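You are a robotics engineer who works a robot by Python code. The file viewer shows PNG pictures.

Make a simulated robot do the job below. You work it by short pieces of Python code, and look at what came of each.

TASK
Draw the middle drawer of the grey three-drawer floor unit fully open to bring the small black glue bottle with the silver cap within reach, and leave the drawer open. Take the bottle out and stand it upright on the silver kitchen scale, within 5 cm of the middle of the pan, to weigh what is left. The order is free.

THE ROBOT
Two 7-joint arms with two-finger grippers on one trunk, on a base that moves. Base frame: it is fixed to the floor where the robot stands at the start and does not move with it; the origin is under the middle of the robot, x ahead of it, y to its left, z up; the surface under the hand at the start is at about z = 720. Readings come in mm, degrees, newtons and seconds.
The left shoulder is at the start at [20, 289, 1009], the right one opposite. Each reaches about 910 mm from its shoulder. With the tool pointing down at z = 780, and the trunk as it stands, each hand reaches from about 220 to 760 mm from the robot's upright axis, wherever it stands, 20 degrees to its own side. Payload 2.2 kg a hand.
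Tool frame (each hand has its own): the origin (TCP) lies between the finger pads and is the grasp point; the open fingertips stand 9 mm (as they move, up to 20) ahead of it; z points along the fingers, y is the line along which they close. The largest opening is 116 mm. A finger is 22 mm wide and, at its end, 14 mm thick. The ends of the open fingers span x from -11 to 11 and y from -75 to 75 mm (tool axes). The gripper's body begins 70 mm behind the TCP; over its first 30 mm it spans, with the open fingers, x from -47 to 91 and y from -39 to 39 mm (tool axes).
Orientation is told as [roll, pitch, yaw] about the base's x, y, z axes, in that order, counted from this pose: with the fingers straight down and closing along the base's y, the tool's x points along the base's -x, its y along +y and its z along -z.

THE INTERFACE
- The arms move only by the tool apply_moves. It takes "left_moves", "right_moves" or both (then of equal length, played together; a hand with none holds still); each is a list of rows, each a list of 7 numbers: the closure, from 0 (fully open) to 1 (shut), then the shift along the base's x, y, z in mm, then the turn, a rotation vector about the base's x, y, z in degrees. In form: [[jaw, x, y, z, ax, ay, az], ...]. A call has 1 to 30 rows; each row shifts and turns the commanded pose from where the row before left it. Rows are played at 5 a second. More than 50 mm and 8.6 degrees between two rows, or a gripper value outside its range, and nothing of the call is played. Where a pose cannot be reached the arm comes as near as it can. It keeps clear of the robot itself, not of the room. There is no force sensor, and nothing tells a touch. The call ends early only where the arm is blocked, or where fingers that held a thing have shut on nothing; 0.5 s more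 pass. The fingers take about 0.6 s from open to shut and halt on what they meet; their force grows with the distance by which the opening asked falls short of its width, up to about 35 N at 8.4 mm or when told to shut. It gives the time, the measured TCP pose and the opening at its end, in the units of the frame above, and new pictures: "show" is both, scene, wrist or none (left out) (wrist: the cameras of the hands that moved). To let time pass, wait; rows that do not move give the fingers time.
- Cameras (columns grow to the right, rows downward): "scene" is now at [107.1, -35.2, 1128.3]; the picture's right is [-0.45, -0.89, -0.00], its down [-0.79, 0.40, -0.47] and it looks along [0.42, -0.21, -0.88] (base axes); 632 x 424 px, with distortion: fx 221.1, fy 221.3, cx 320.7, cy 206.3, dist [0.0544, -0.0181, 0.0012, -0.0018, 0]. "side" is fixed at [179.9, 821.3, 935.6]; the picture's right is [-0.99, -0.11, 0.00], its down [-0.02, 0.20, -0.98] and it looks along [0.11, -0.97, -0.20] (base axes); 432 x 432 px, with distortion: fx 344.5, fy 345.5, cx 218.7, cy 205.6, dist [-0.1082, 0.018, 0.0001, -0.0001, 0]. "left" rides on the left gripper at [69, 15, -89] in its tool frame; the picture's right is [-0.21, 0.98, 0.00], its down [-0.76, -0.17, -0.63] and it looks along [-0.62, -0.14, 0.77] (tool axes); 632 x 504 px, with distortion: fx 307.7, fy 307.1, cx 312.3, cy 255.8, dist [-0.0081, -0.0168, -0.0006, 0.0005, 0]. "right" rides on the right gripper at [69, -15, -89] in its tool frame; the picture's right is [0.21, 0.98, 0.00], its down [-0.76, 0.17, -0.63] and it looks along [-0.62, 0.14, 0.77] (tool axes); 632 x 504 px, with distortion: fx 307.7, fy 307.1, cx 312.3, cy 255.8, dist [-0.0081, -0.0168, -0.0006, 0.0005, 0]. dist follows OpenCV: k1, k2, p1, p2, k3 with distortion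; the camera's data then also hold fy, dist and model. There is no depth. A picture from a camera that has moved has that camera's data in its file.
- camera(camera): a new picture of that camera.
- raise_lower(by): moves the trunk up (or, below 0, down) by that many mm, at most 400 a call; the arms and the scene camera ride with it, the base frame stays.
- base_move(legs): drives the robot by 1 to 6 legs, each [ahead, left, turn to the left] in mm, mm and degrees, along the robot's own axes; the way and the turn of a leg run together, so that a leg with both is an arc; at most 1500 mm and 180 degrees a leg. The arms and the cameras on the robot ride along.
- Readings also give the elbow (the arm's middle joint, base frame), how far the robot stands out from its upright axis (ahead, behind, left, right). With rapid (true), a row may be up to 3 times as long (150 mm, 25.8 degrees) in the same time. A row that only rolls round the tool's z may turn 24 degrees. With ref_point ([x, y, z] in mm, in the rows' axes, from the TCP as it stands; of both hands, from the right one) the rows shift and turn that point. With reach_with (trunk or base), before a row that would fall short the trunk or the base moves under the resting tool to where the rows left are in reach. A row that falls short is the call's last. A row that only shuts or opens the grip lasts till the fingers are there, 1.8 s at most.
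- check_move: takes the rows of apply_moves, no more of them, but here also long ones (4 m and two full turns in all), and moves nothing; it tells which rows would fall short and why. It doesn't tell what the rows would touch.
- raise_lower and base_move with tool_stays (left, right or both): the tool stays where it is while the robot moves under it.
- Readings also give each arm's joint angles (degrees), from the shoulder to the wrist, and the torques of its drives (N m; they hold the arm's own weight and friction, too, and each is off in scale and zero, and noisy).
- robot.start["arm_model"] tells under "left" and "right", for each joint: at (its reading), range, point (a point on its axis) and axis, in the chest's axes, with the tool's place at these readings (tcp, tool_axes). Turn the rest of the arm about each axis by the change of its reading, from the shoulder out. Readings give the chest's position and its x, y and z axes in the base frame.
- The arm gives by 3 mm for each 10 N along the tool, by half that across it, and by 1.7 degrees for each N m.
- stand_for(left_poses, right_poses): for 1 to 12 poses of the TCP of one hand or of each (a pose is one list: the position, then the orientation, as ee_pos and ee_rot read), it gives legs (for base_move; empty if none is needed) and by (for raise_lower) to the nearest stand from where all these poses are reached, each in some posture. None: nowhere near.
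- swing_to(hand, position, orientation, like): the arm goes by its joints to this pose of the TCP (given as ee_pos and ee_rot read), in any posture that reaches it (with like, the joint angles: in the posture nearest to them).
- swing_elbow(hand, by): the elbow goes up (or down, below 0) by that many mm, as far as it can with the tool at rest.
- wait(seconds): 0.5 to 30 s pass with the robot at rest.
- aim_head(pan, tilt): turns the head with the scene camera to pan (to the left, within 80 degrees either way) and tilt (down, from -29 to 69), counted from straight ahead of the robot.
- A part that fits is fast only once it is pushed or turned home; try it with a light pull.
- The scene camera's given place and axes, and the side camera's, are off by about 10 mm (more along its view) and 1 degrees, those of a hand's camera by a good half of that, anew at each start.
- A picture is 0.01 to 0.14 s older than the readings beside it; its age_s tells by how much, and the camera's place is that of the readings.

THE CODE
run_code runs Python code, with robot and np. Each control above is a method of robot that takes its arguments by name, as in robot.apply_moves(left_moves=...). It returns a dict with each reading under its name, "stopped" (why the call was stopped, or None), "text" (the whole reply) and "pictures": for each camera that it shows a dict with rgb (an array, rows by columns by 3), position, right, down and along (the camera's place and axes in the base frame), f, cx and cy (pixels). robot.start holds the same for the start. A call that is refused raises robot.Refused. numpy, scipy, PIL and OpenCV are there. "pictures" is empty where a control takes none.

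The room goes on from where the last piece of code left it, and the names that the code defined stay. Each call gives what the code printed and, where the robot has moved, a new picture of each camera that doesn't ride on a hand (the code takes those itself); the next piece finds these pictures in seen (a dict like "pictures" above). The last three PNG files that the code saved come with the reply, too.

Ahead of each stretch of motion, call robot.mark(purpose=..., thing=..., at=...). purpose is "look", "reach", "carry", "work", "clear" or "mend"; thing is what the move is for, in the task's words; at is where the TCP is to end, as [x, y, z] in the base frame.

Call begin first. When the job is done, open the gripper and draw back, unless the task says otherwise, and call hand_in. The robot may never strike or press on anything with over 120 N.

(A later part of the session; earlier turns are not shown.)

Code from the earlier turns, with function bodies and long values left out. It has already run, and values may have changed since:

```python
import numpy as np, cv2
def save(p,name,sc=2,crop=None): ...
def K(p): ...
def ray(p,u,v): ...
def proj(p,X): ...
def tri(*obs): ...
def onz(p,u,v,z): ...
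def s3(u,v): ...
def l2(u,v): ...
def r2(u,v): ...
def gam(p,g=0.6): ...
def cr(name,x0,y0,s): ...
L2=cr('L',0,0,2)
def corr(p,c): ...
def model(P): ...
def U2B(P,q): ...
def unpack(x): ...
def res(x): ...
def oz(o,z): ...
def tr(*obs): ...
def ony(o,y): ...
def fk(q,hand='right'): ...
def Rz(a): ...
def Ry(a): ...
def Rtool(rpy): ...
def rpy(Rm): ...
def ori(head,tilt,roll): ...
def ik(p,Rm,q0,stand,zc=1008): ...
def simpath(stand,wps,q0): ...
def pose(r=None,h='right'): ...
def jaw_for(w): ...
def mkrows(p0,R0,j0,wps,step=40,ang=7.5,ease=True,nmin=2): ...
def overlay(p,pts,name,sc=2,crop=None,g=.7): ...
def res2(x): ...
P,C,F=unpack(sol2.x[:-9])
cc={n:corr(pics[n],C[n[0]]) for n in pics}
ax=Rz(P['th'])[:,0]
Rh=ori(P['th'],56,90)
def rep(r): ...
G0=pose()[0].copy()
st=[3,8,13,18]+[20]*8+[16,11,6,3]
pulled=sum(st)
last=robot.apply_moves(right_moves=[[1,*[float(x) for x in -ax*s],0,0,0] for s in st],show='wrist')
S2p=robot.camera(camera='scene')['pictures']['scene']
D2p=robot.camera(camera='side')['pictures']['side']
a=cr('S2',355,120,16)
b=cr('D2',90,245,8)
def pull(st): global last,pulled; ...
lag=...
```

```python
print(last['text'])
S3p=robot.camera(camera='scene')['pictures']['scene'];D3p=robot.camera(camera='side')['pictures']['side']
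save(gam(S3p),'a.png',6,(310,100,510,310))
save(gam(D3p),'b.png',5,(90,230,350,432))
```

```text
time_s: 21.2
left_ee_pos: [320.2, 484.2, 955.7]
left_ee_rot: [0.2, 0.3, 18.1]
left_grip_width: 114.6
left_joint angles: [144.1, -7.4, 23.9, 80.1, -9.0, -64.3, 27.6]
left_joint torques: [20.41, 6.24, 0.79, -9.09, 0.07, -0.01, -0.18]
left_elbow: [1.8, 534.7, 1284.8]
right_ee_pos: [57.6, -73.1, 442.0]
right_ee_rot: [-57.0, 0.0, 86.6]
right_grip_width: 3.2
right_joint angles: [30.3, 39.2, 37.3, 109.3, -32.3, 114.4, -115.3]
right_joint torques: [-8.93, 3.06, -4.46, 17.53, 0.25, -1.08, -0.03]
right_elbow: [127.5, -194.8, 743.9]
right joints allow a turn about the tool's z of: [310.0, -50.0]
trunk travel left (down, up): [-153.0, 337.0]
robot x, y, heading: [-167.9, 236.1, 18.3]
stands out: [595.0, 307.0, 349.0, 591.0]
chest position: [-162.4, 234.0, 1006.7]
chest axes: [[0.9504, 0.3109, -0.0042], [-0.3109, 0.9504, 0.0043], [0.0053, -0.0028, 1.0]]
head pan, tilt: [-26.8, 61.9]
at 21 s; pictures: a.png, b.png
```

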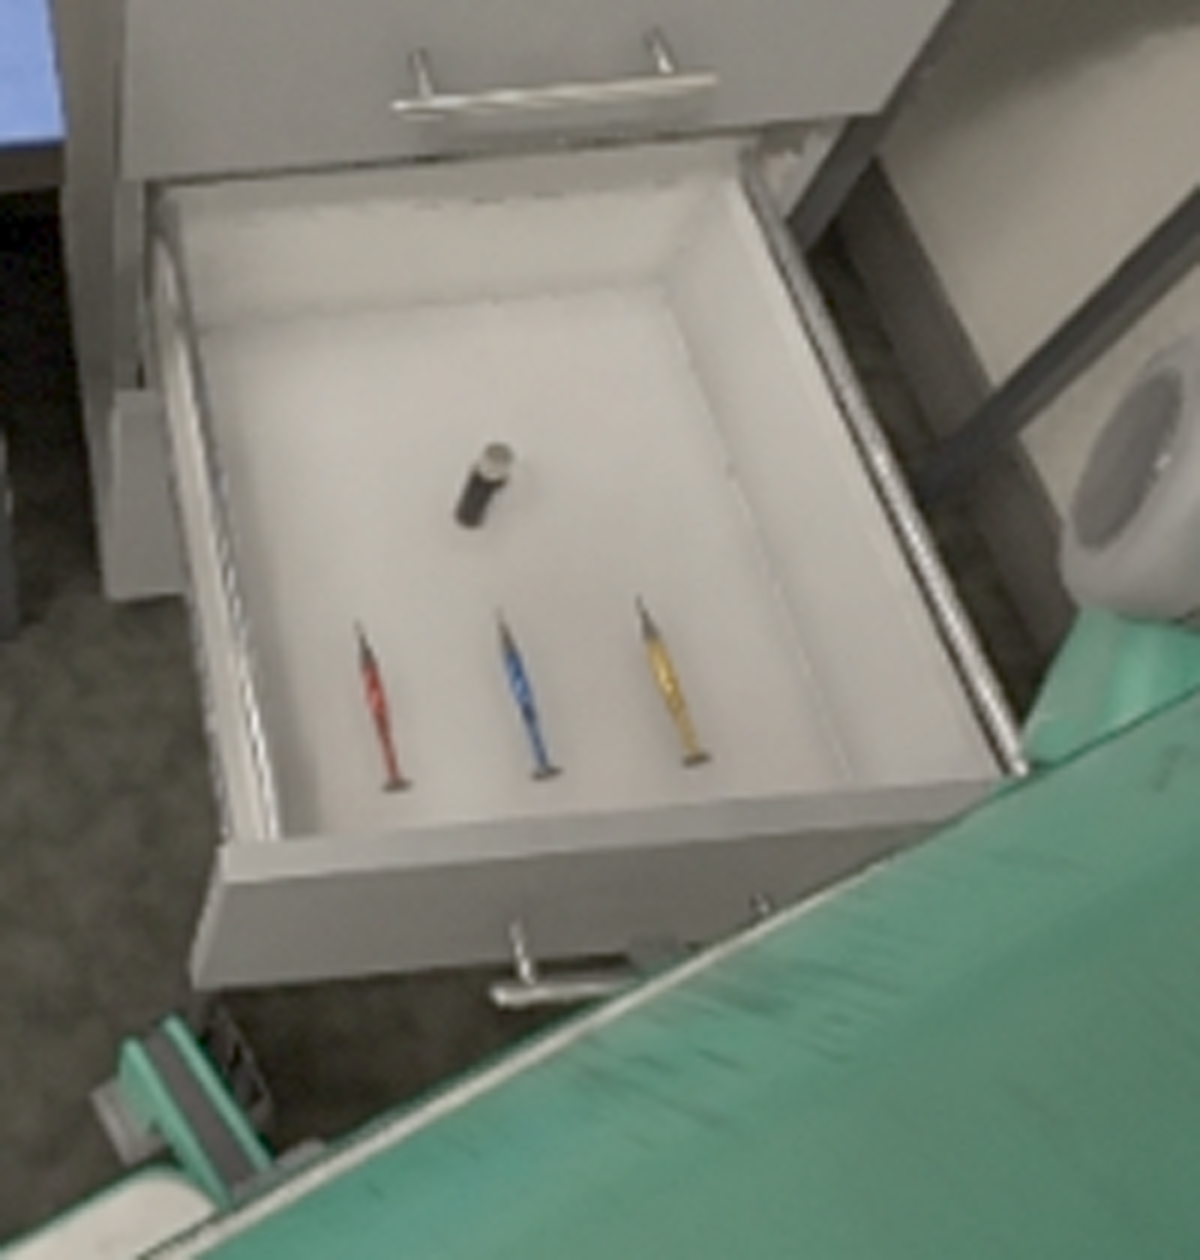

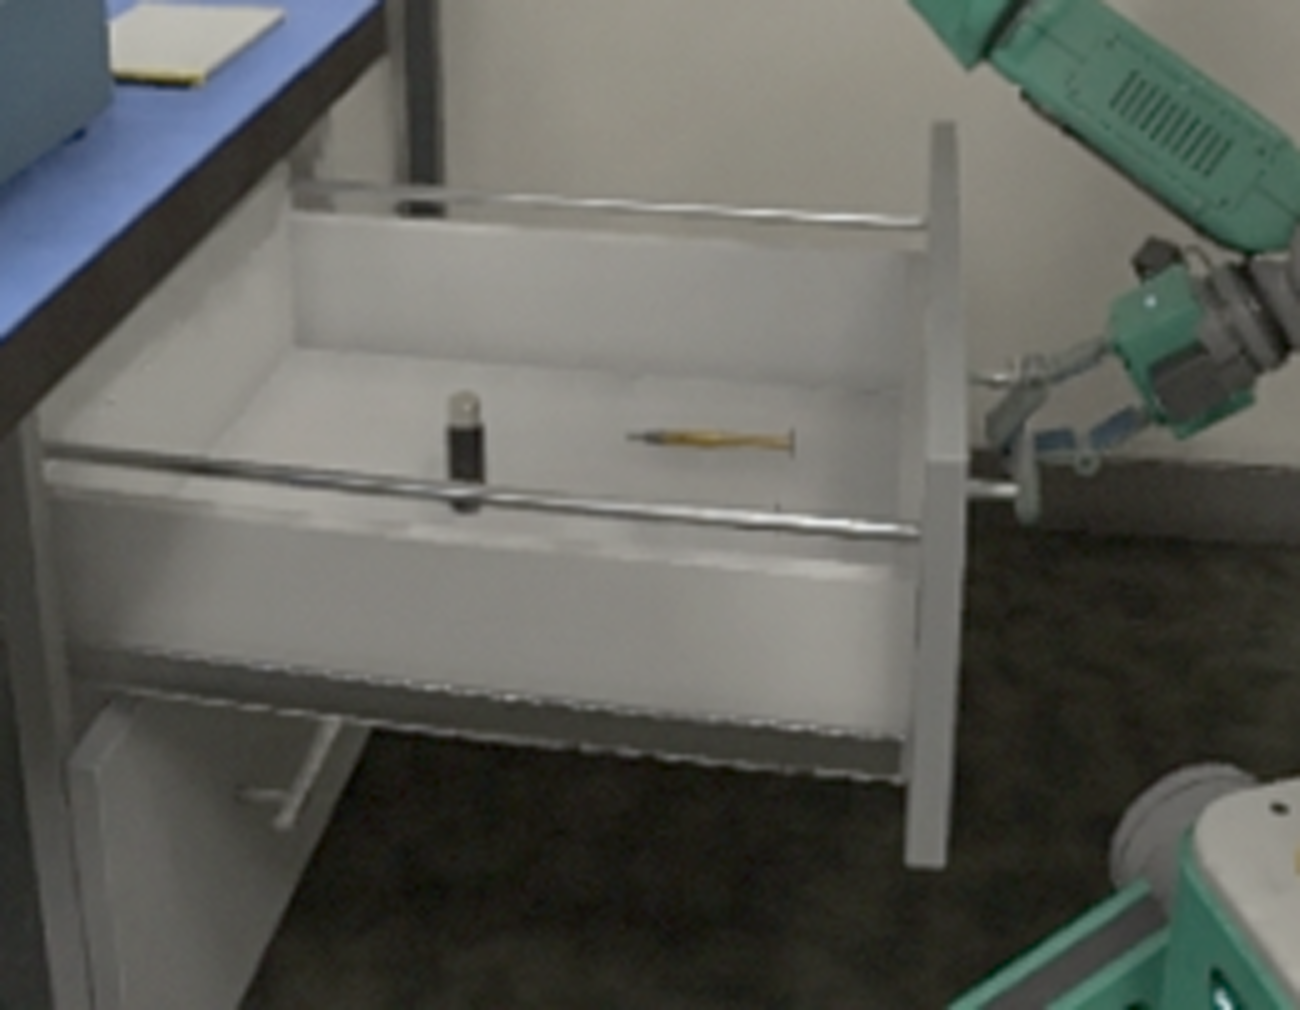

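```python
cc['S3']=corr(S3p,C['S']);cc['D3']=corr(D3p,C['D'])
a=cr('S3',310,100,6);b=cr('D3',90,230,5)
print('bottle top',tr(a(499,456),b(464,396)),'bottom',tr(a(469,516),b(467,506)))
print('front top left',tr(a(225,886),b(966,462)),'front bottom left',tr(a(197,990),b(945,866)))
B=np.array([385,-88,367.5])
pc=G0-ax*pulled;th=P['th']
Rg=ori(th,30,0);zg=Rg[:,2];tip=B+[0,0,44];preB=tip-(19+70)*zg
jo=jaw_for(38);jb=jaw_for(56)
cands={
'A':[(pc+[-22,1,22],ori(th,48,90),jo),((25,-95,560),ori(th,18,78),jo),((120,-105,602),ori(th,12,55),jo),((250,-90,580),ori(th,24,18),jb),(preB,Rg,jb)],
'B':[(pc+[-22,1,22],ori(th,48,90),jo),((25,-150,560),ori(th,18,78),jo),((120,-165,602),ori(th,12,55),jo),((250,-115,580),ori(th,24,18),jb),(preB,Rg,jb)],
'C':[(pc+[-22,1,22],ori(th,48,90),jo),((25,-190,560),ori(th,28,70),jo),((120,-200,602),ori(th,25,50),jo),((250,-125,580),ori(th,28,18),jb),(preB,Rg,jb)]}
stand=last['robot x, y, heading']
for k,w in cands.items():
    rows,path=mkrows(pc,Rh,jo,w,step=42)
    print(k,len(rows),robot.check_move(right_moves=rows)['text'])
    q=np.array(last['right_joint angles'])
    for p,Rm in path[1:]:
        q,e,pts=ik(p,Rm,q,stand);print('   ',p.round(0),q.round(0),round(e,1),pts[3].round(0),pts[5].round(0))
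```

```text
bottle top (array([385. , -89.7, 437.7]), [0.8, 0.8]) bottom (array([386.2, -89.7, 365.5]), [0.1, 0.1])
front top left (array([113.6, 148.4, 544.2]), [1.1, 1.1]) front bottom left (array([113.8, 146.9, 333.4]), [0.6, 0.6])
A 19 right hand would fall short: row 6, 7, 8, 9 (row 6: joint 4 at its end (1 is at the shoulder); short by 9.0 mm and 3.0 degrees; another posture of the arm reaches the last pose; with reach_with the robot looks for a place from which the rows are in reach)
    [ 33. -72. 450.] [  26.   42.   41.  112.  -35.  112. -119.] 0.0 [ 114. -216.  746.] [-133.  -62.  575.]
    [ 21. -72. 467.] [  28.   45.   40.  119.  -34.  110. -120.] 0.0 [ 122. -228.  759.] [-131.  -63.  608.]
    [ 21. -74. 488.] [  33.   50.   38.  127.  -32.  104. -122.] 0.0 [ 136. -248.  788.] [-111.  -66.  647.]
    [ 22. -79. 508.] [  38.   56.   37.  134.  -29.   98. -123.] 0.0 [ 145. -270.  821.] [-90. -71. 682.]
    [ 23. -85. 528.] [  44.   62.   35.  140.  -25.   90. -124.] 0.0 [ 145. -297.  860.] [-68. -79. 715.]
    [ 24. -92. 550.] [  44.   71.   39.  141.  -22.   78. -126.] 22.9 [ 122. -329.  896.] [-49. -94. 723.]
    [ 35. -98. 573.] [  38.   81.   52.  141.  -17.   66. -128.] 44.5 [  88. -358.  934.] [ -21. -112.  730.]
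    [  66. -102.  589.] [  33.   88.   69.  141.   -2.   56. -134.] 52.0 [  70. -372.  968.] [  32. -121.  745.]
    [ 100. -104.  599.] [  31.   91.   82.  141.   16.   54. -139.] 46.0 [  65. -375.  988.] [  82. -121.  767.]
    [ 130. -105.  602.] [  30.   92.   90.  141.   25.   54. -137.] 31.1 [  66. -375.  995.] [ 110. -116.  784.]
    [ 156. -103.  600.] [  30.   92.   94.  141.   27.   56. -131.] 17.7 [  69. -374.  993.] [ 122. -109.  791.]
    [ 179. -100.  597.] [  30.   90.   95.  141.   25.   58. -122.] 6.5 [  73. -372.  987.] [ 128. -102.  793.]
    [201. -96. 593.] [  30.   89.   96.  140.   22.   60. -114.] 0.0 [  79. -369.  978.] [135. -95. 790.]
    [224. -93. 587.] [  31.   86.   97.  137.   20.   61. -107.] 0.0 [  86. -365.  965.] [148. -89. 780.]
    [251. -90. 580.] [  31.   84.   98.  134.   19.   61. -101.] 0.0 [  94. -359.  952.] [167. -85. 769.]
    [282. -88. 558.] [ 31.  80.  99. 127.  18.  59. -95.] 0.0 [ 104. -350.  931.] [191. -82. 744.]
    [310. -87. 527.] [ 30.  75. 100. 120.  15.  56. -90.] 0.0 [ 114. -337.  906.] [212. -81. 710.]
    [330. -86. 501.] [ 29.  71. 100. 113.  13.  54. -86.] 0.0 [ 120. -326.  886.] [229. -80. 682.]
    [341. -85. 489.] [ 29.  69. 101. 110.  12.  52. -84.] 0.0 [ 123. -320.  876.] [237. -79. 668.]
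B 19 right hand would fall short: row 7, 8, 9 (row 7: joint 4 at its end (1 is at the shoulder); short by 20.0 mm and 5.0 degrees; another posture of the arm reaches the last pose; with reach_with the robot looks for a place from which the rows are in reach)
    [ 33. -72. 450.] [  26.   42.   41.  112.  -35.  112. -119.] 0.0 [ 114. -216.  746.] [-133.  -62.  575.]
    [ 21. -72. 467.] [  28.   45.   40.  119.  -34.  110. -120.] 0.0 [ 122. -228.  759.] [-131.  -63.  608.]
    [ 21. -82. 488.] [  33.   51.   37.  127.  -32.  104. -121.] 0.0 [ 136. -252.  792.] [-111.  -73.  647.]
    [  22. -100.  508.] [  39.   59.   34.  134.  -31.   95. -122.] 0.0 [ 141. -285.  836.] [-90. -92. 683.]
    [  23. -122.  529.] [  46.   70.   30.  139.  -30.   83. -124.] 0.0 [ 128. -324.  894.] [ -68. -115.  715.]
    [  24. -144.  551.] [  50.   85.   33.  141.  -27.   66. -130.] 8.5 [  76. -368.  959.] [ -47. -144.  738.]
    [  36. -155.  573.] [  45.   95.   45.  141.  -20.   53. -133.] 24.2 [  33. -386. 1004.] [ -21. -168.  752.]
    [  67. -161.  589.] [  41.  101.   60.  141.   -4.   45. -138.] 29.1 [  19. -388. 1031.] [  24. -177.  768.]
    [ 101. -164.  600.] [  39.  103.   71.  141.   14.   44. -143.] 22.9 [  17. -388. 1045.] [  67. -176.  787.]
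    [ 131. -164.  602.] [  40.  103.   77.  141.   24.   45. -142.] 9.5 [  19. -387. 1045.] [  94. -169.  799.]
    [ 157. -159.  600.] [  43.  101.   78.  141.   25.   48. -135.] 0.0 [  25. -387. 1037.] [ 109. -159.  802.]
    [ 180. -149.  597.] [  45.   98.   79.  139.   24.   49. -127.] 0.0 [  37. -384. 1023.] [ 123. -149.  797.]
    [ 202. -138.  593.] [  46.   95.   79.  138.   22.   52. -117.] 0.0 [  52. -380. 1007.] [ 135. -136.  789.]
    [ 225. -126.  587.] [  47.   91.   79.  136.   19.   54. -108.] 0.0 [  70. -374.  990.] [ 149. -122.  780.]
    [ 253. -114.  579.] [  47.   87.   80.  133.   18.   56. -100.] 0.0 [  88. -365.  973.] [ 168. -109.  768.]
    [ 284. -104.  557.] [ 47.  82.  81. 127.  17.  55. -92.] 0.0 [ 109. -351.  950.] [191. -98. 743.]
    [310. -95. 527.] [ 45.  76.  82. 119.  14.  54. -85.] 0.0 [ 128. -335.  925.] [213. -89. 710.]
    [331. -88. 501.] [ 44.  72.  83. 113.  13.  52. -80.] 0.0 [ 140. -320.  904.] [229. -82. 682.]
    [341. -85. 489.] [ 43.  69.  84. 110.  12.  51. -78.] 0.0 [ 145. -313.  894.] [237. -79. 668.]
C 18 every row is in reach
    [ 34. -72. 449.] [  26.   42.   41.  112.  -35.  112. -119.] 0.0 [ 115. -215.  745.] [-132.  -62.  574.]
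    [ 21. -72. 466.] [  28.   44.   40.  119.  -34.  110. -120.] 0.0 [ 122. -227.  758.] [-132.  -63.  607.]
    [ 21. -93. 491.] [  33.   52.   36.  127.  -34.  104. -119.] 0.0 [ 133. -260.  797.] [-114.  -85.  648.]
    [  22. -126.  513.] [  38.   62.   32.  132.  -37.   95. -116.] 0.0 [ 130. -300.  848.] [ -99. -118.  681.]
    [  23. -160.  534.] [  44.   75.   28.  135.  -41.   83. -114.] 0.0 [ 106. -344.  913.] [ -86. -153.  710.]
    [  25. -187.  555.] [  46.   90.   31.  138.  -43.   68. -115.] 0.0 [  50. -380.  981.] [ -74. -181.  738.]
    [  40. -195.  576.] [  47.  100.   37.  141.  -39.   58. -116.] 0.0 [   8. -391. 1024.] [ -54. -189.  761.]
    [  75. -198.  593.] [  46.  106.   48.  141.  -29.   48. -116.] 8.8 [ -11. -392. 1049.] [ -15. -199.  772.]
    [ 113. -200.  602.] [  45.  108.   58.  141.  -15.   44. -118.] 7.1 [ -14. -391. 1060.] [  27. -200.  784.]
    [ 144. -196.  601.] [  47.  107.   63.  141.   -5.   44. -118.] 0.0 [  -8. -391. 1053.] [  57. -191.  790.]
    [ 172. -181.  598.] [  49.  103.   65.  140.    1.   47. -114.] 0.0 [   9. -390. 1036.] [  83. -177.  786.]
    [ 199. -161.  593.] [  52.   98.   67.  138.    5.   50. -107.] 0.0 [  33. -386. 1015.] [ 107. -156.  779.]
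    [ 227. -139.  587.] [  54.   92.   68.  136.    8.   54. -100.] 0.0 [  61. -377.  994.] [ 132. -133.  771.]
    [ 258. -121.  577.] [ 55.  87.  70. 132.  11.  55. -94.] 0.0 [  88. -365.  975.] [ 160. -115.  760.]
    [ 288. -107.  554.] [ 55.  81.  71. 126.  12.  55. -87.] 0.0 [ 115. -349.  954.] [ 188. -101.  736.]
    [313. -96. 526.] [ 53.  75.  72. 119.  12.  53. -80.] 0.0 [ 137. -331.  931.] [211. -90. 707.]
    [332. -89. 501.] [ 52.  71.  73. 113.  11.  52. -76.] 0.0 [ 152. -315.  913.] [229. -83. 681.]
    [341. -85. 489.] [ 51.  69.  74. 110.  11.  51. -74.] 0.0 [ 158. -307.  904.] [237. -79. 668.]
at 21 s; pictures: scene, side
```

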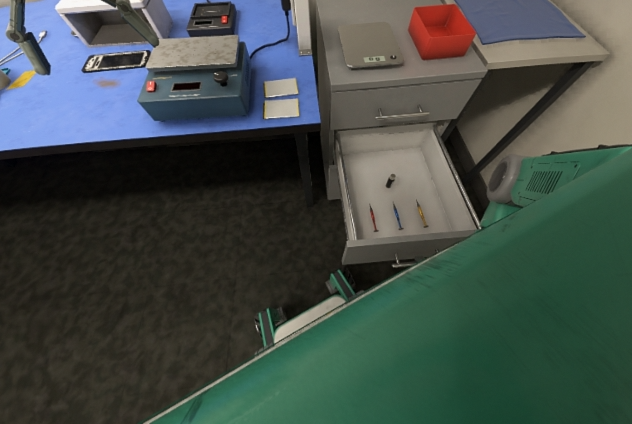

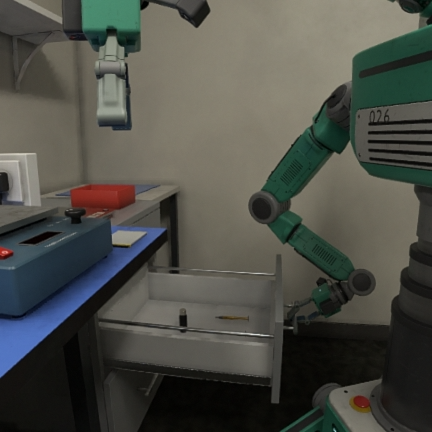

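```python
B=np.array([385.5,-89.5,366.5]);tip=B+[0,0,44];preB=tip-(19+68)*zg
pc2=pc+ax*12
rel=[[jo,*[float(x) for x in ax*12],0,0,0],[jo,0,0,0,0,0,0]]
w=[(pc+[-20,1,23],ori(th,48,90),jo),((25,-200,560),ori(th,29,70),jo),((120,-215,603),ori(th,27,50),jo),((250,-130,580),ori(th,29,18),jb),(preB,Rg,jb)]
rows,path=mkrows(pc2,Rh,jo,w,step=42)
c=robot.check_move(right_moves=rel+rows)['text'];print(c)
if c.startswith('every'):
    robot.mark(purpose="clear",thing="middle drawer handle",at=[float(x) for x in pc2])
    last=robot.apply_moves(right_moves=rel);rep(last);print(pc2)
    if np.linalg.norm(pose()[0]-pc2)<4 and last['right_grip_width']>30:
        robot.mark(purpose="reach",thing="small black glue bottle",at=[float(x) for x in tip-19*zg])
        last=robot.apply_moves(right_moves=rows,show='wrist');rep(last);print(preB,rpy(Rg))
        R4=last['pictures']['right'];cc['R4']=corr(R4,C['R'])
        overlay(cc['R4'],[B,B+[0,0,72],tip],'a.png')
```

```text
every row is in reach
{'stopped': None, 'time_s': 22.7, 'right_ee_pos': [53.9, -73.4, 443.4], 'right_ee_rot': [-56.4, 0.1, 86.6], 'right_grip_width': 36.3, 'right_joint angles': [29.4, 40.3, 38.8, 109.7, -33.4, 113.3, -116.6], 'right_joint torques': [5.82, 7.37, 0.59, 7.17, -0.29, 0.37, 0.04], 'right_elbow': [122.5, -202.4, 743.6]}
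[ 55.16842164 -73.66450789 442.5       ]
{'stopped': None, 'time_s': 27.3, 'right_ee_pos': [339.7, -87.0, 486.0], 'right_ee_rot': [-0.6, -29.9, -2.9], 'right_grip_width': 54.5, 'right_joint angles': [56.3, 68.4, 67.6, 110.4, 10.6, 51.0, -71.8], 'right_joint torques': [12.32, 9.74, 5.56, 4.06, -0.43, -0.21, 0.18], 'right_elbow': [161.5, -301.9, 912.4]}
[342.07809893 -86.89452358 485.84421013] [ 3.97569335e-16 -3.00000000e+01 -3.43384382e+00]
at 27 s; pictures: scene, side, a.png
```

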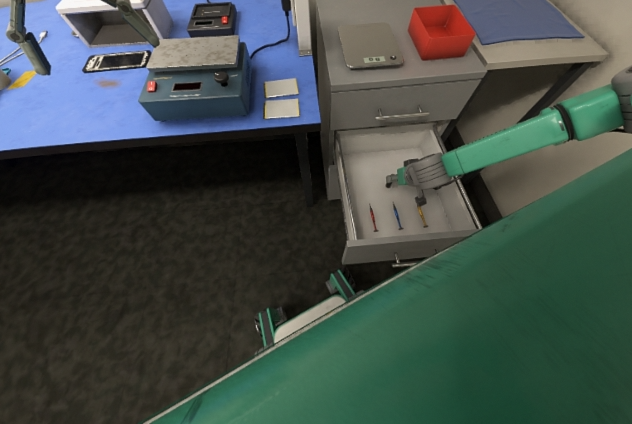

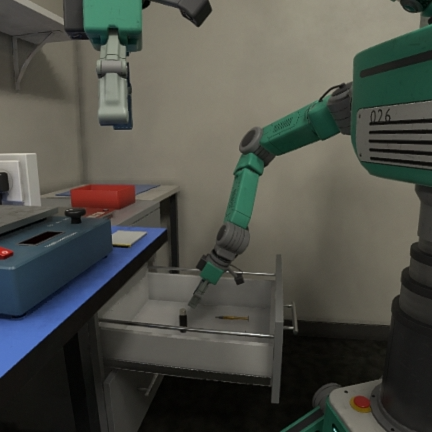

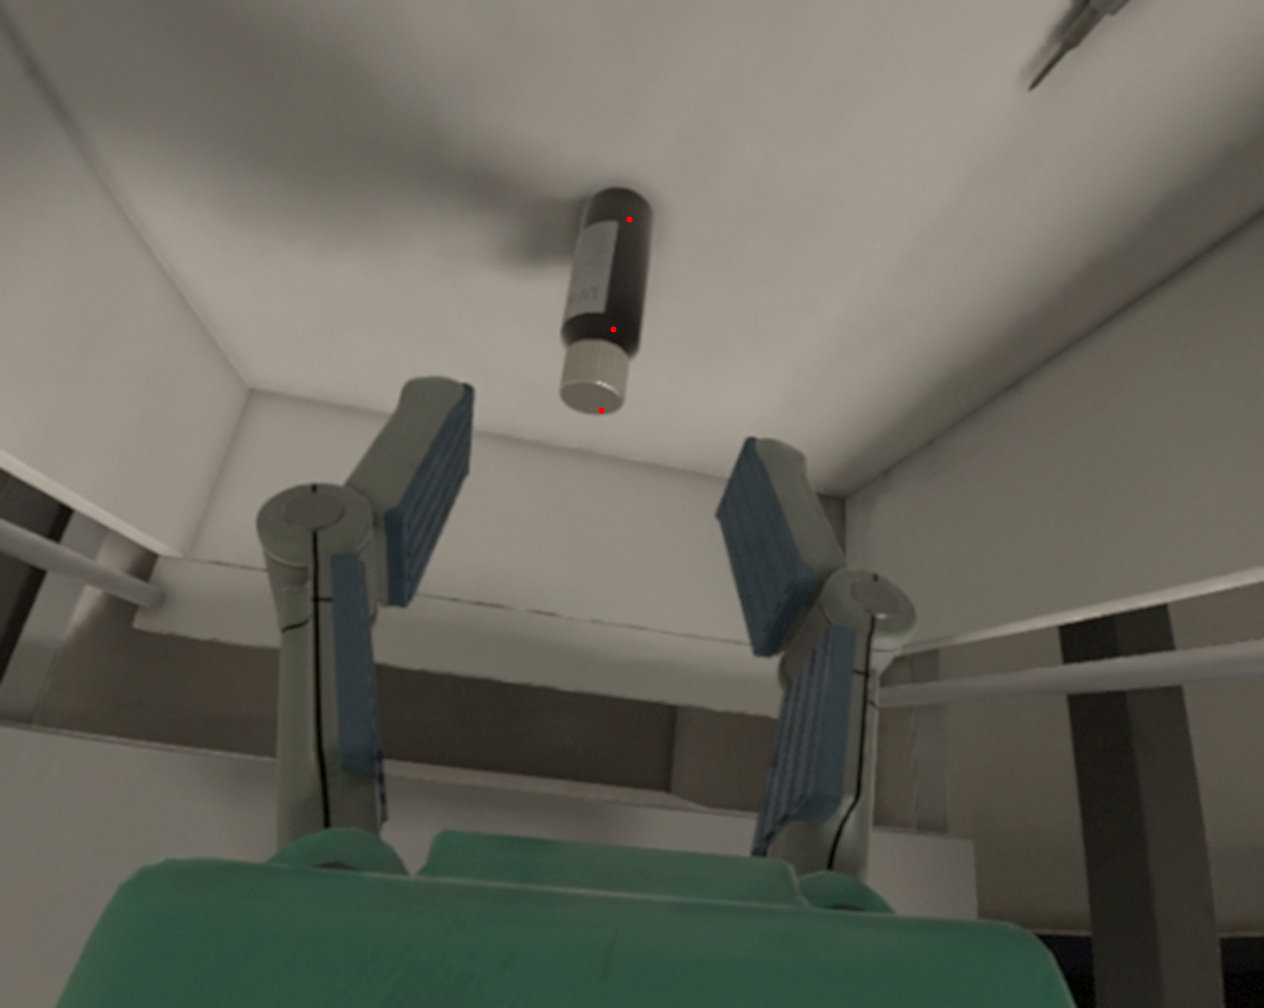

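```python
D4p=robot.camera(camera='side')['pictures']['side'];cc['D4']=corr(D4p,C['D'])
r4=cr('R4',0,0,2)
top=tr(r4(592,396),b(464,396));bot=tr(r4(617,214),b(467,506));print(top,bot)
sh=tr(r4(601,339),b(465,425));print('shoulder',sh)
o,d1=ray(cc['R4'],*r4(562,330)[1:]);o,d2=ray(cc['R4'],*r4(641,342)[1:])
print('dia',np.linalg.norm(d1-d2)*np.linalg.norm(sh[0]-o))
p0,Rc=pose()
ft=[p0+Rc@np.array([sx*11,sy*27.2,18.5]) for sx in(1,-1) for sy in(1,-1)]
print((proj(cc['R4'],ft)+.5)*2-.5)
print('cam in tool',Rc.T@(R4['position']-p0),Rc.T@R4['along'])
overlay(cc['D4'],ft+[top[0],bot[0],p0],'a.png',10,(160,240,260,345))
overlay(cc['R4'],ft+[top[0],bot[0]],'b.png',4,(180,70,430,340))
```

```text
(array([385.9, -92.9, 435.5]), [1.1, 1.1]) (array([387.3, -93.7, 363.1]), [0.2, 0.2])
shoulder (array([385.7, -93. , 416.2]), [1.4, 1.4])
dia 23.65025037544271
[[744.62809378 434.58795467]
 [479.34023207 384.38156835]
 [712.66441147 514.02862988]
 [472.96271309 473.23252381]]
cam in tool [ 68.74915438 -14.52152215 -89.218267  ] [-0.61897431  0.13586546  0.77362673]
at 27 s; pictures: a.png, b.png
```

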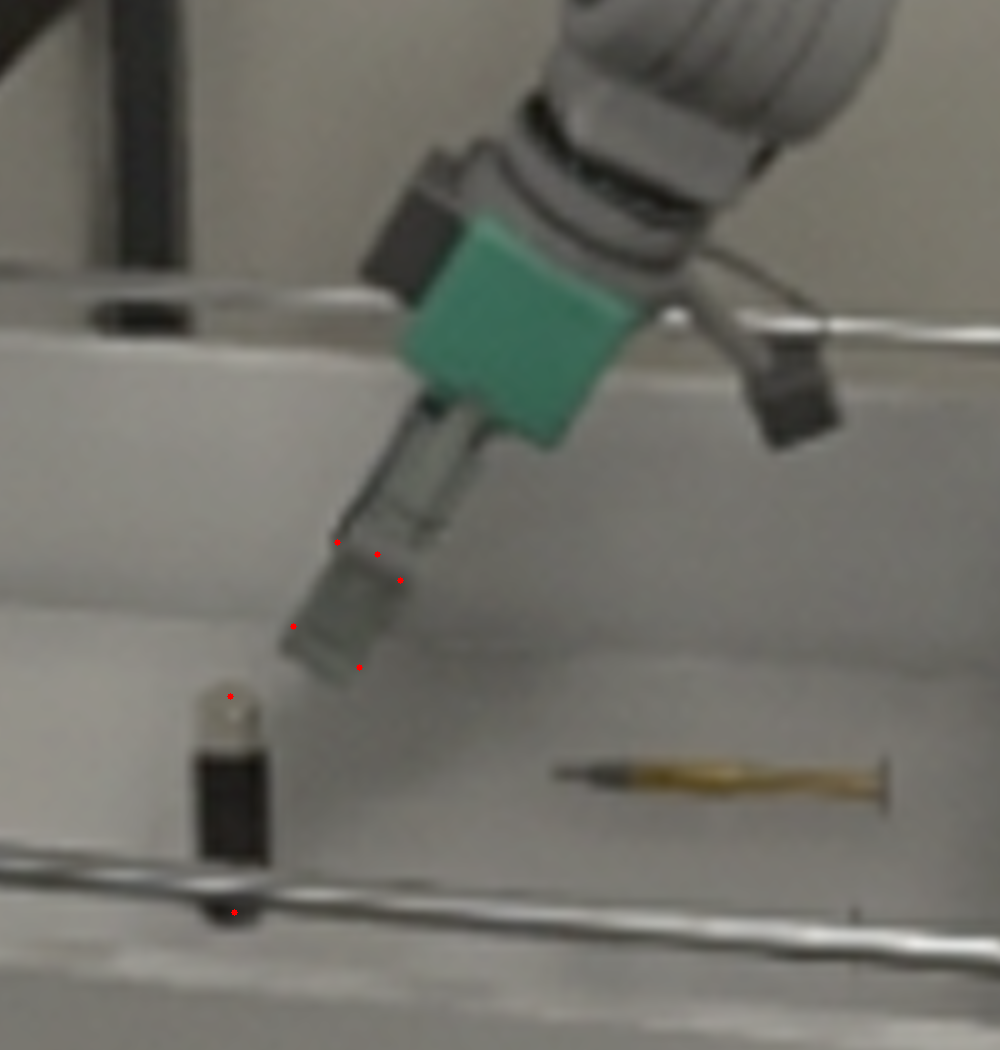

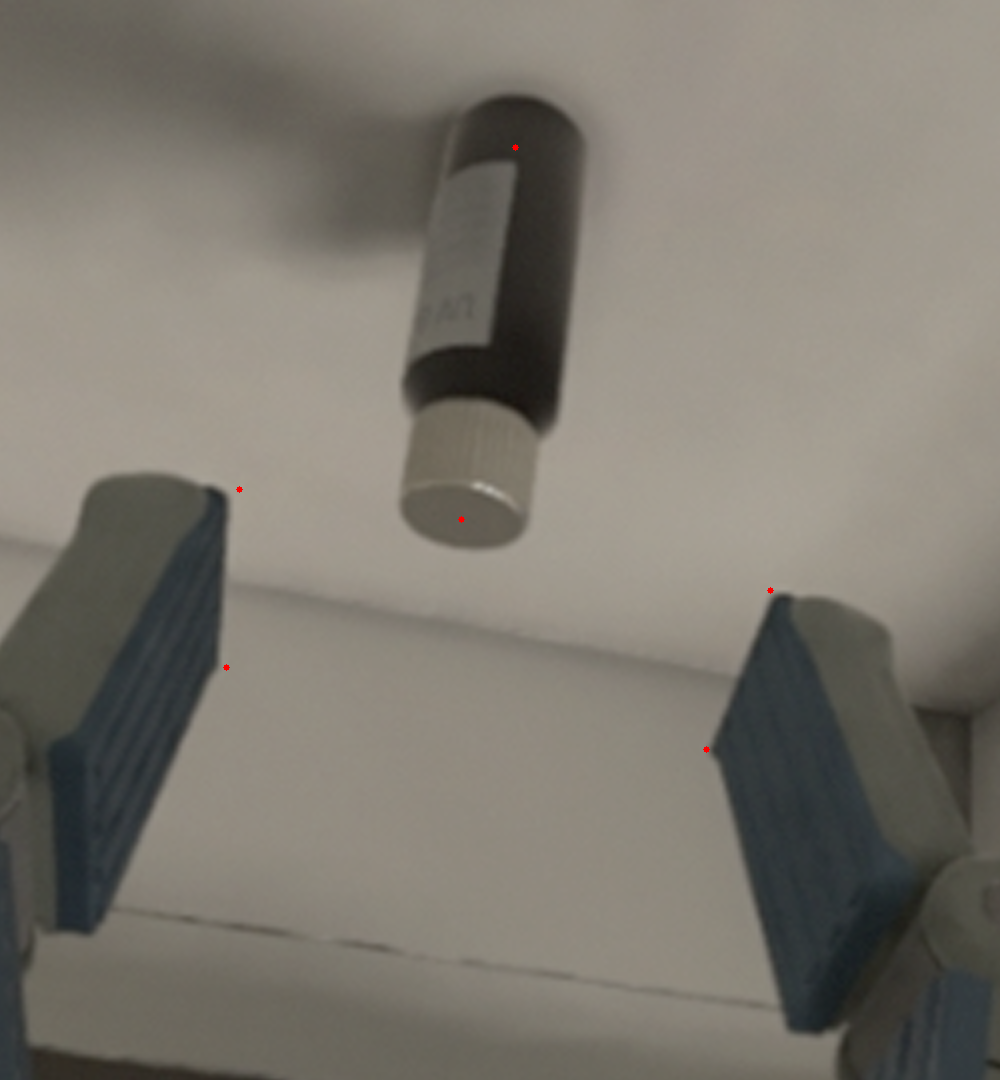

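```python
B=np.array([386.2,-93.2,364.]);tip=B+[0,0,39];gB=tip-18.5*zg
rows,_=mkrows(p0+[0.8,0,0],Rg,jb,[(gB,Rg,jaw_for(42))],step=25)
jg=jaw_for(17.5)
rows+=[[jg,0,0,0,0,0,0]]
robot.mark(purpose="reach",thing="small black glue bottle",at=[float(x) for x in gB])
last=robot.apply_moves(right_moves=rows,show='wrist');rep(last);print(gB)
R5=last['pictures']['right'];cc['R5']=corr(R5,C['R']);GB=last
overlay(cc['R5'],[B,B+[0,0,72],tip],'a.png')
D5p=robot.camera(camera='side')['pictures']['side'];save(gam(D5p),'b.png',10,(160,250,260,345))
zs=F[8:,2].mean()
E=np.array([oz(L2(*q),zs) for q in [(440,319),(628,455),(540,602),(365,480),(310,345),(598,310),(648,588),(428,605)]]);print(zs,E,E[4:].mean(0))
Sc=E[4:].mean(0)
pl=gB+(Sc-B)
w=[(gB+[-5,0,110],Rg,jg),((385,-80,700),Rg,jg),((470,-55,850),Rg,jg),(pl+[-45,0,62],Rg,jg),(pl+[0,0,25],Rg,jg)]
rows,path=mkrows(gB,Rg,jg,w,step=40)
print(len(rows),robot.check_move(right_moves=rows+[[jg,0,0,-26,0,0,0]])['text'])
q=np.array(last['right_joint angles'])
for p,Rm in path[1:]:
    q,e,pts=ik(p,Rm,q,stand);print('   ',p.round(0),q.round(0),round(e,1),pts[3].round(0),pts[5].round(0))
```

```text
{'stopped': None, 'time_s': 29.7, 'right_ee_pos': [378.1, -93.0, 418.1], 'right_ee_rot': [-0.5, -30.0, -3.2], 'right_grip_width': 22.5, 'right_joint angles': [52.2, 59.8, 67.8, 93.3, 9.5, 42.0, -68.5], 'right_joint torques': [14.77, 9.53, 5.1, 2.21, -0.24, -0.27, 0.04], 'right_elbow': [183.9, -266.7, 871.1]}
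[376.96660724 -92.64596191 419.02146997]
736.4589767795896 [[ 570.3  -15.   736.5]
 [ 673.2   62.6  736.5]
 [ 788.   -27.4  736.5]
 [ 657.8 -101.3  736.5]
 [ 569.2  -88.3  736.5]
 [ 582.6   65.7  736.5]
 [ 789.7   53.3  736.5]
 [ 774.1 -109.7  736.5]] [678.9  -19.75 736.5 ]
19 every row is in reach
    [376. -93. 435.] [ 53.  61.  68.  95.  10.  42. -69.] 0.0 [ 184. -274.  881.] [272. -86. 614.]
    [374. -93. 466.] [ 56.  65.  68. 101.  13.  45. -72.] 0.0 [ 179. -288.  901.] [270. -86. 646.]
    [372. -93. 505.] [ 60.  69.  68. 108.  17.  48. -77.] 0.0 [ 169. -305.  923.] [269. -86. 685.]
    [372. -92. 545.] [ 64.  73.  68. 113.  21.  50. -81.] 0.0 [ 158. -319.  942.] [268. -86. 724.]
    [373. -91. 584.] [ 68.  77.  70. 118.  26.  53. -86.] 0.0 [ 146. -331.  959.] [270. -85. 763.]
    [376. -88. 623.] [ 71.  80.  72. 122.  31.  57. -91.] 0.0 [ 136. -340.  972.] [273. -82. 803.]
    [380. -84. 662.] [ 75.  82.  74. 126.  37.  60. -95.] 0.0 [ 127. -346.  982.] [276. -78. 841.]
    [385. -80. 700.] [ 79.  83.  77. 128.  43.  64. -99.] 0.0 [ 121. -350.  990.] [281. -74. 880.]
    [394. -76. 738.] [  83.   84.   80.  128.   49.   68. -103.] 0.0 [ 120. -351.  997.] [290. -70. 918.]
    [407. -72. 775.] [  87.   83.   83.  127.   55.   72. -107.] 0.0 [ 125. -348. 1003.] [304. -65. 955.]
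    [425. -67. 810.] [  90.   81.   86.  125.   60.   75. -110.] 0.0 [ 136. -342. 1009.] [321. -61. 990.]
    [449. -61. 840.] [  93.   78.   88.  120.   64.   78. -113.] 0.0 [ 152. -331. 1015.] [ 345.  -54. 1020.]
    [484. -51. 851.] [  94.   73.   89.  113.   65.   78. -116.] 0.0 [ 176. -313. 1019.] [ 381.  -45. 1031.]
    [522. -40. 852.] [  93.   68.   89.  105.   66.   76. -119.] 0.0 [ 200. -291. 1021.] [ 418.  -33. 1032.]
    [560. -29. 853.] [  93.   63.   89.   96.   67.   75. -122.] 0.0 [ 222. -266. 1022.] [ 456.  -23. 1033.]
    [598. -21. 853.] [  93.   58.   89.   87.   68.   73. -126.] 0.0 [ 243. -240. 1022.] [ 495.  -15. 1033.]
    [637. -19. 850.] [  92.   53.   89.   76.   69.   71. -132.] 0.0 [ 260. -212. 1020.] [ 533.  -13. 1030.]
    [659. -19. 828.] [  90.   49.   89.   69.   70.   67. -135.] 0.0 [ 270. -193. 1011.] [ 556.  -13. 1008.]
    [670. -19. 817.] [  89.   48.   89.   65.   70.   66. -136.] 0.0 [ 275. -183. 1006.] [566. -13. 996.]
at 30 s; pictures: scene, side, a.png, b.png
```

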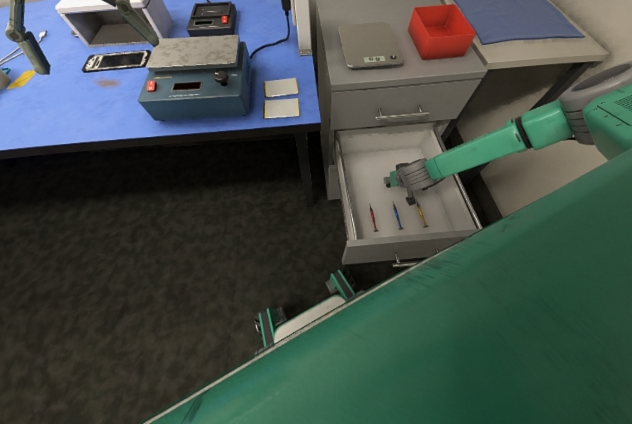

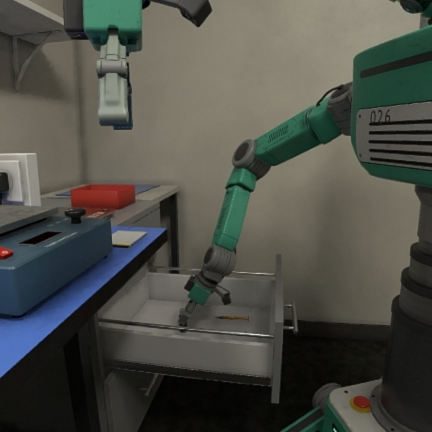

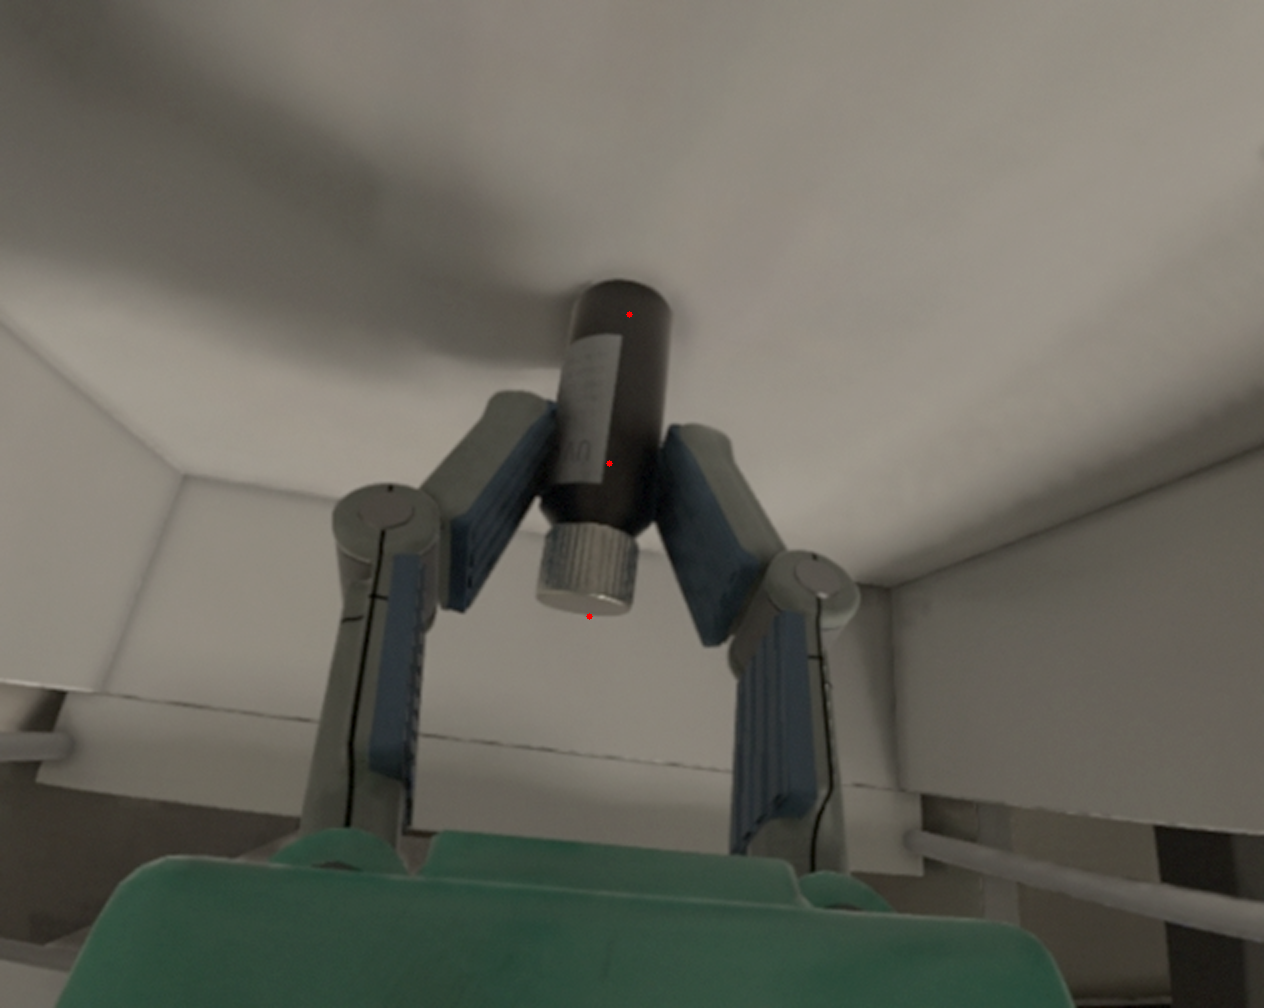

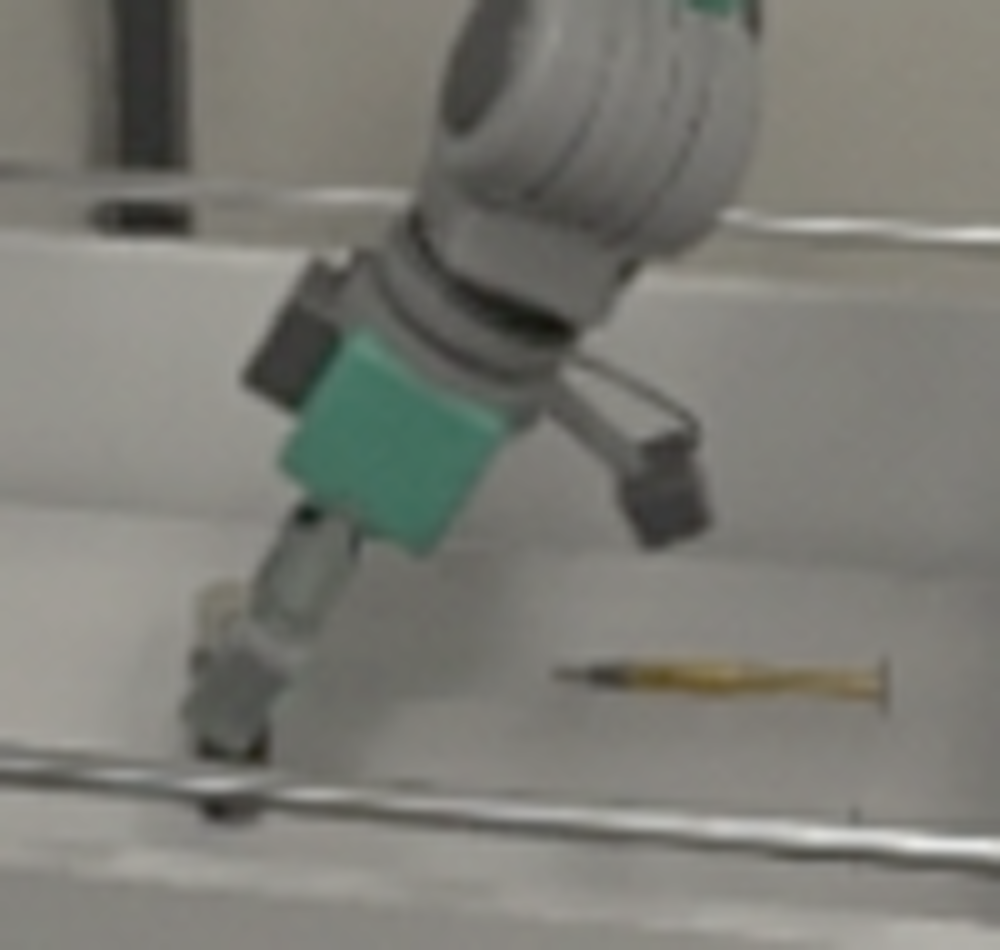

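```python
Sc=np.array([683.,-20.,736.5]);pl=gB+(Sc-B)
w=[(gB+[-3,0,110],Rg,jg),((392,-80,700),Rg,jg),((480,-55,842),Rg,jg),(pl+[-55,-3,58],Rg,jg),(pl+[0,0,22],Rg,jg)]
rows,path=mkrows(gB,Rg,jg,w,step=40)
robot.mark(purpose="carry",thing="small black glue bottle",at=[float(x) for x in pl])
last=robot.apply_moves(right_moves=rows,show='wrist');rep(last);print(pl)
R6=last['pictures']['right'];cc['R6']=corr(R6,C['R'])
d=pose()[0]-pose(GB)[0]
overlay(cc['R6'],[B+d,B+d+[0,0,72],Sc]+list(E)+list(F[8:])+[F[0]],'a.png')
D6p=robot.camera(camera='side')['pictures']['side'];save(gam(D6p),'b.png',8,(0,120,150,245))
S6p=robot.camera(camera='scene')['pictures']['scene'];save(gam(S6p),'c.png',10,(320,0,430,90))
```

```text
{'stopped': None, 'time_s': 34.0, 'right_ee_pos': [672.1, -18.8, 813.0], 'right_ee_rot': [-0.2, -30.0, -3.2], 'right_grip_width': 22.5, 'right_joint angles': [91.2, 47.2, 85.6, 64.9, 71.3, 64.6, -135.7], 'right_joint torques': [24.26, 0.11, 7.83, -0.28, -0.37, -0.95, 0.18], 'right_elbow': [272.5, -182.4, 1016.5]}
[673.76660724 -19.44596191 791.52146997]
at 34 s; pictures: scene, side, a.png, b.png, c.png
```

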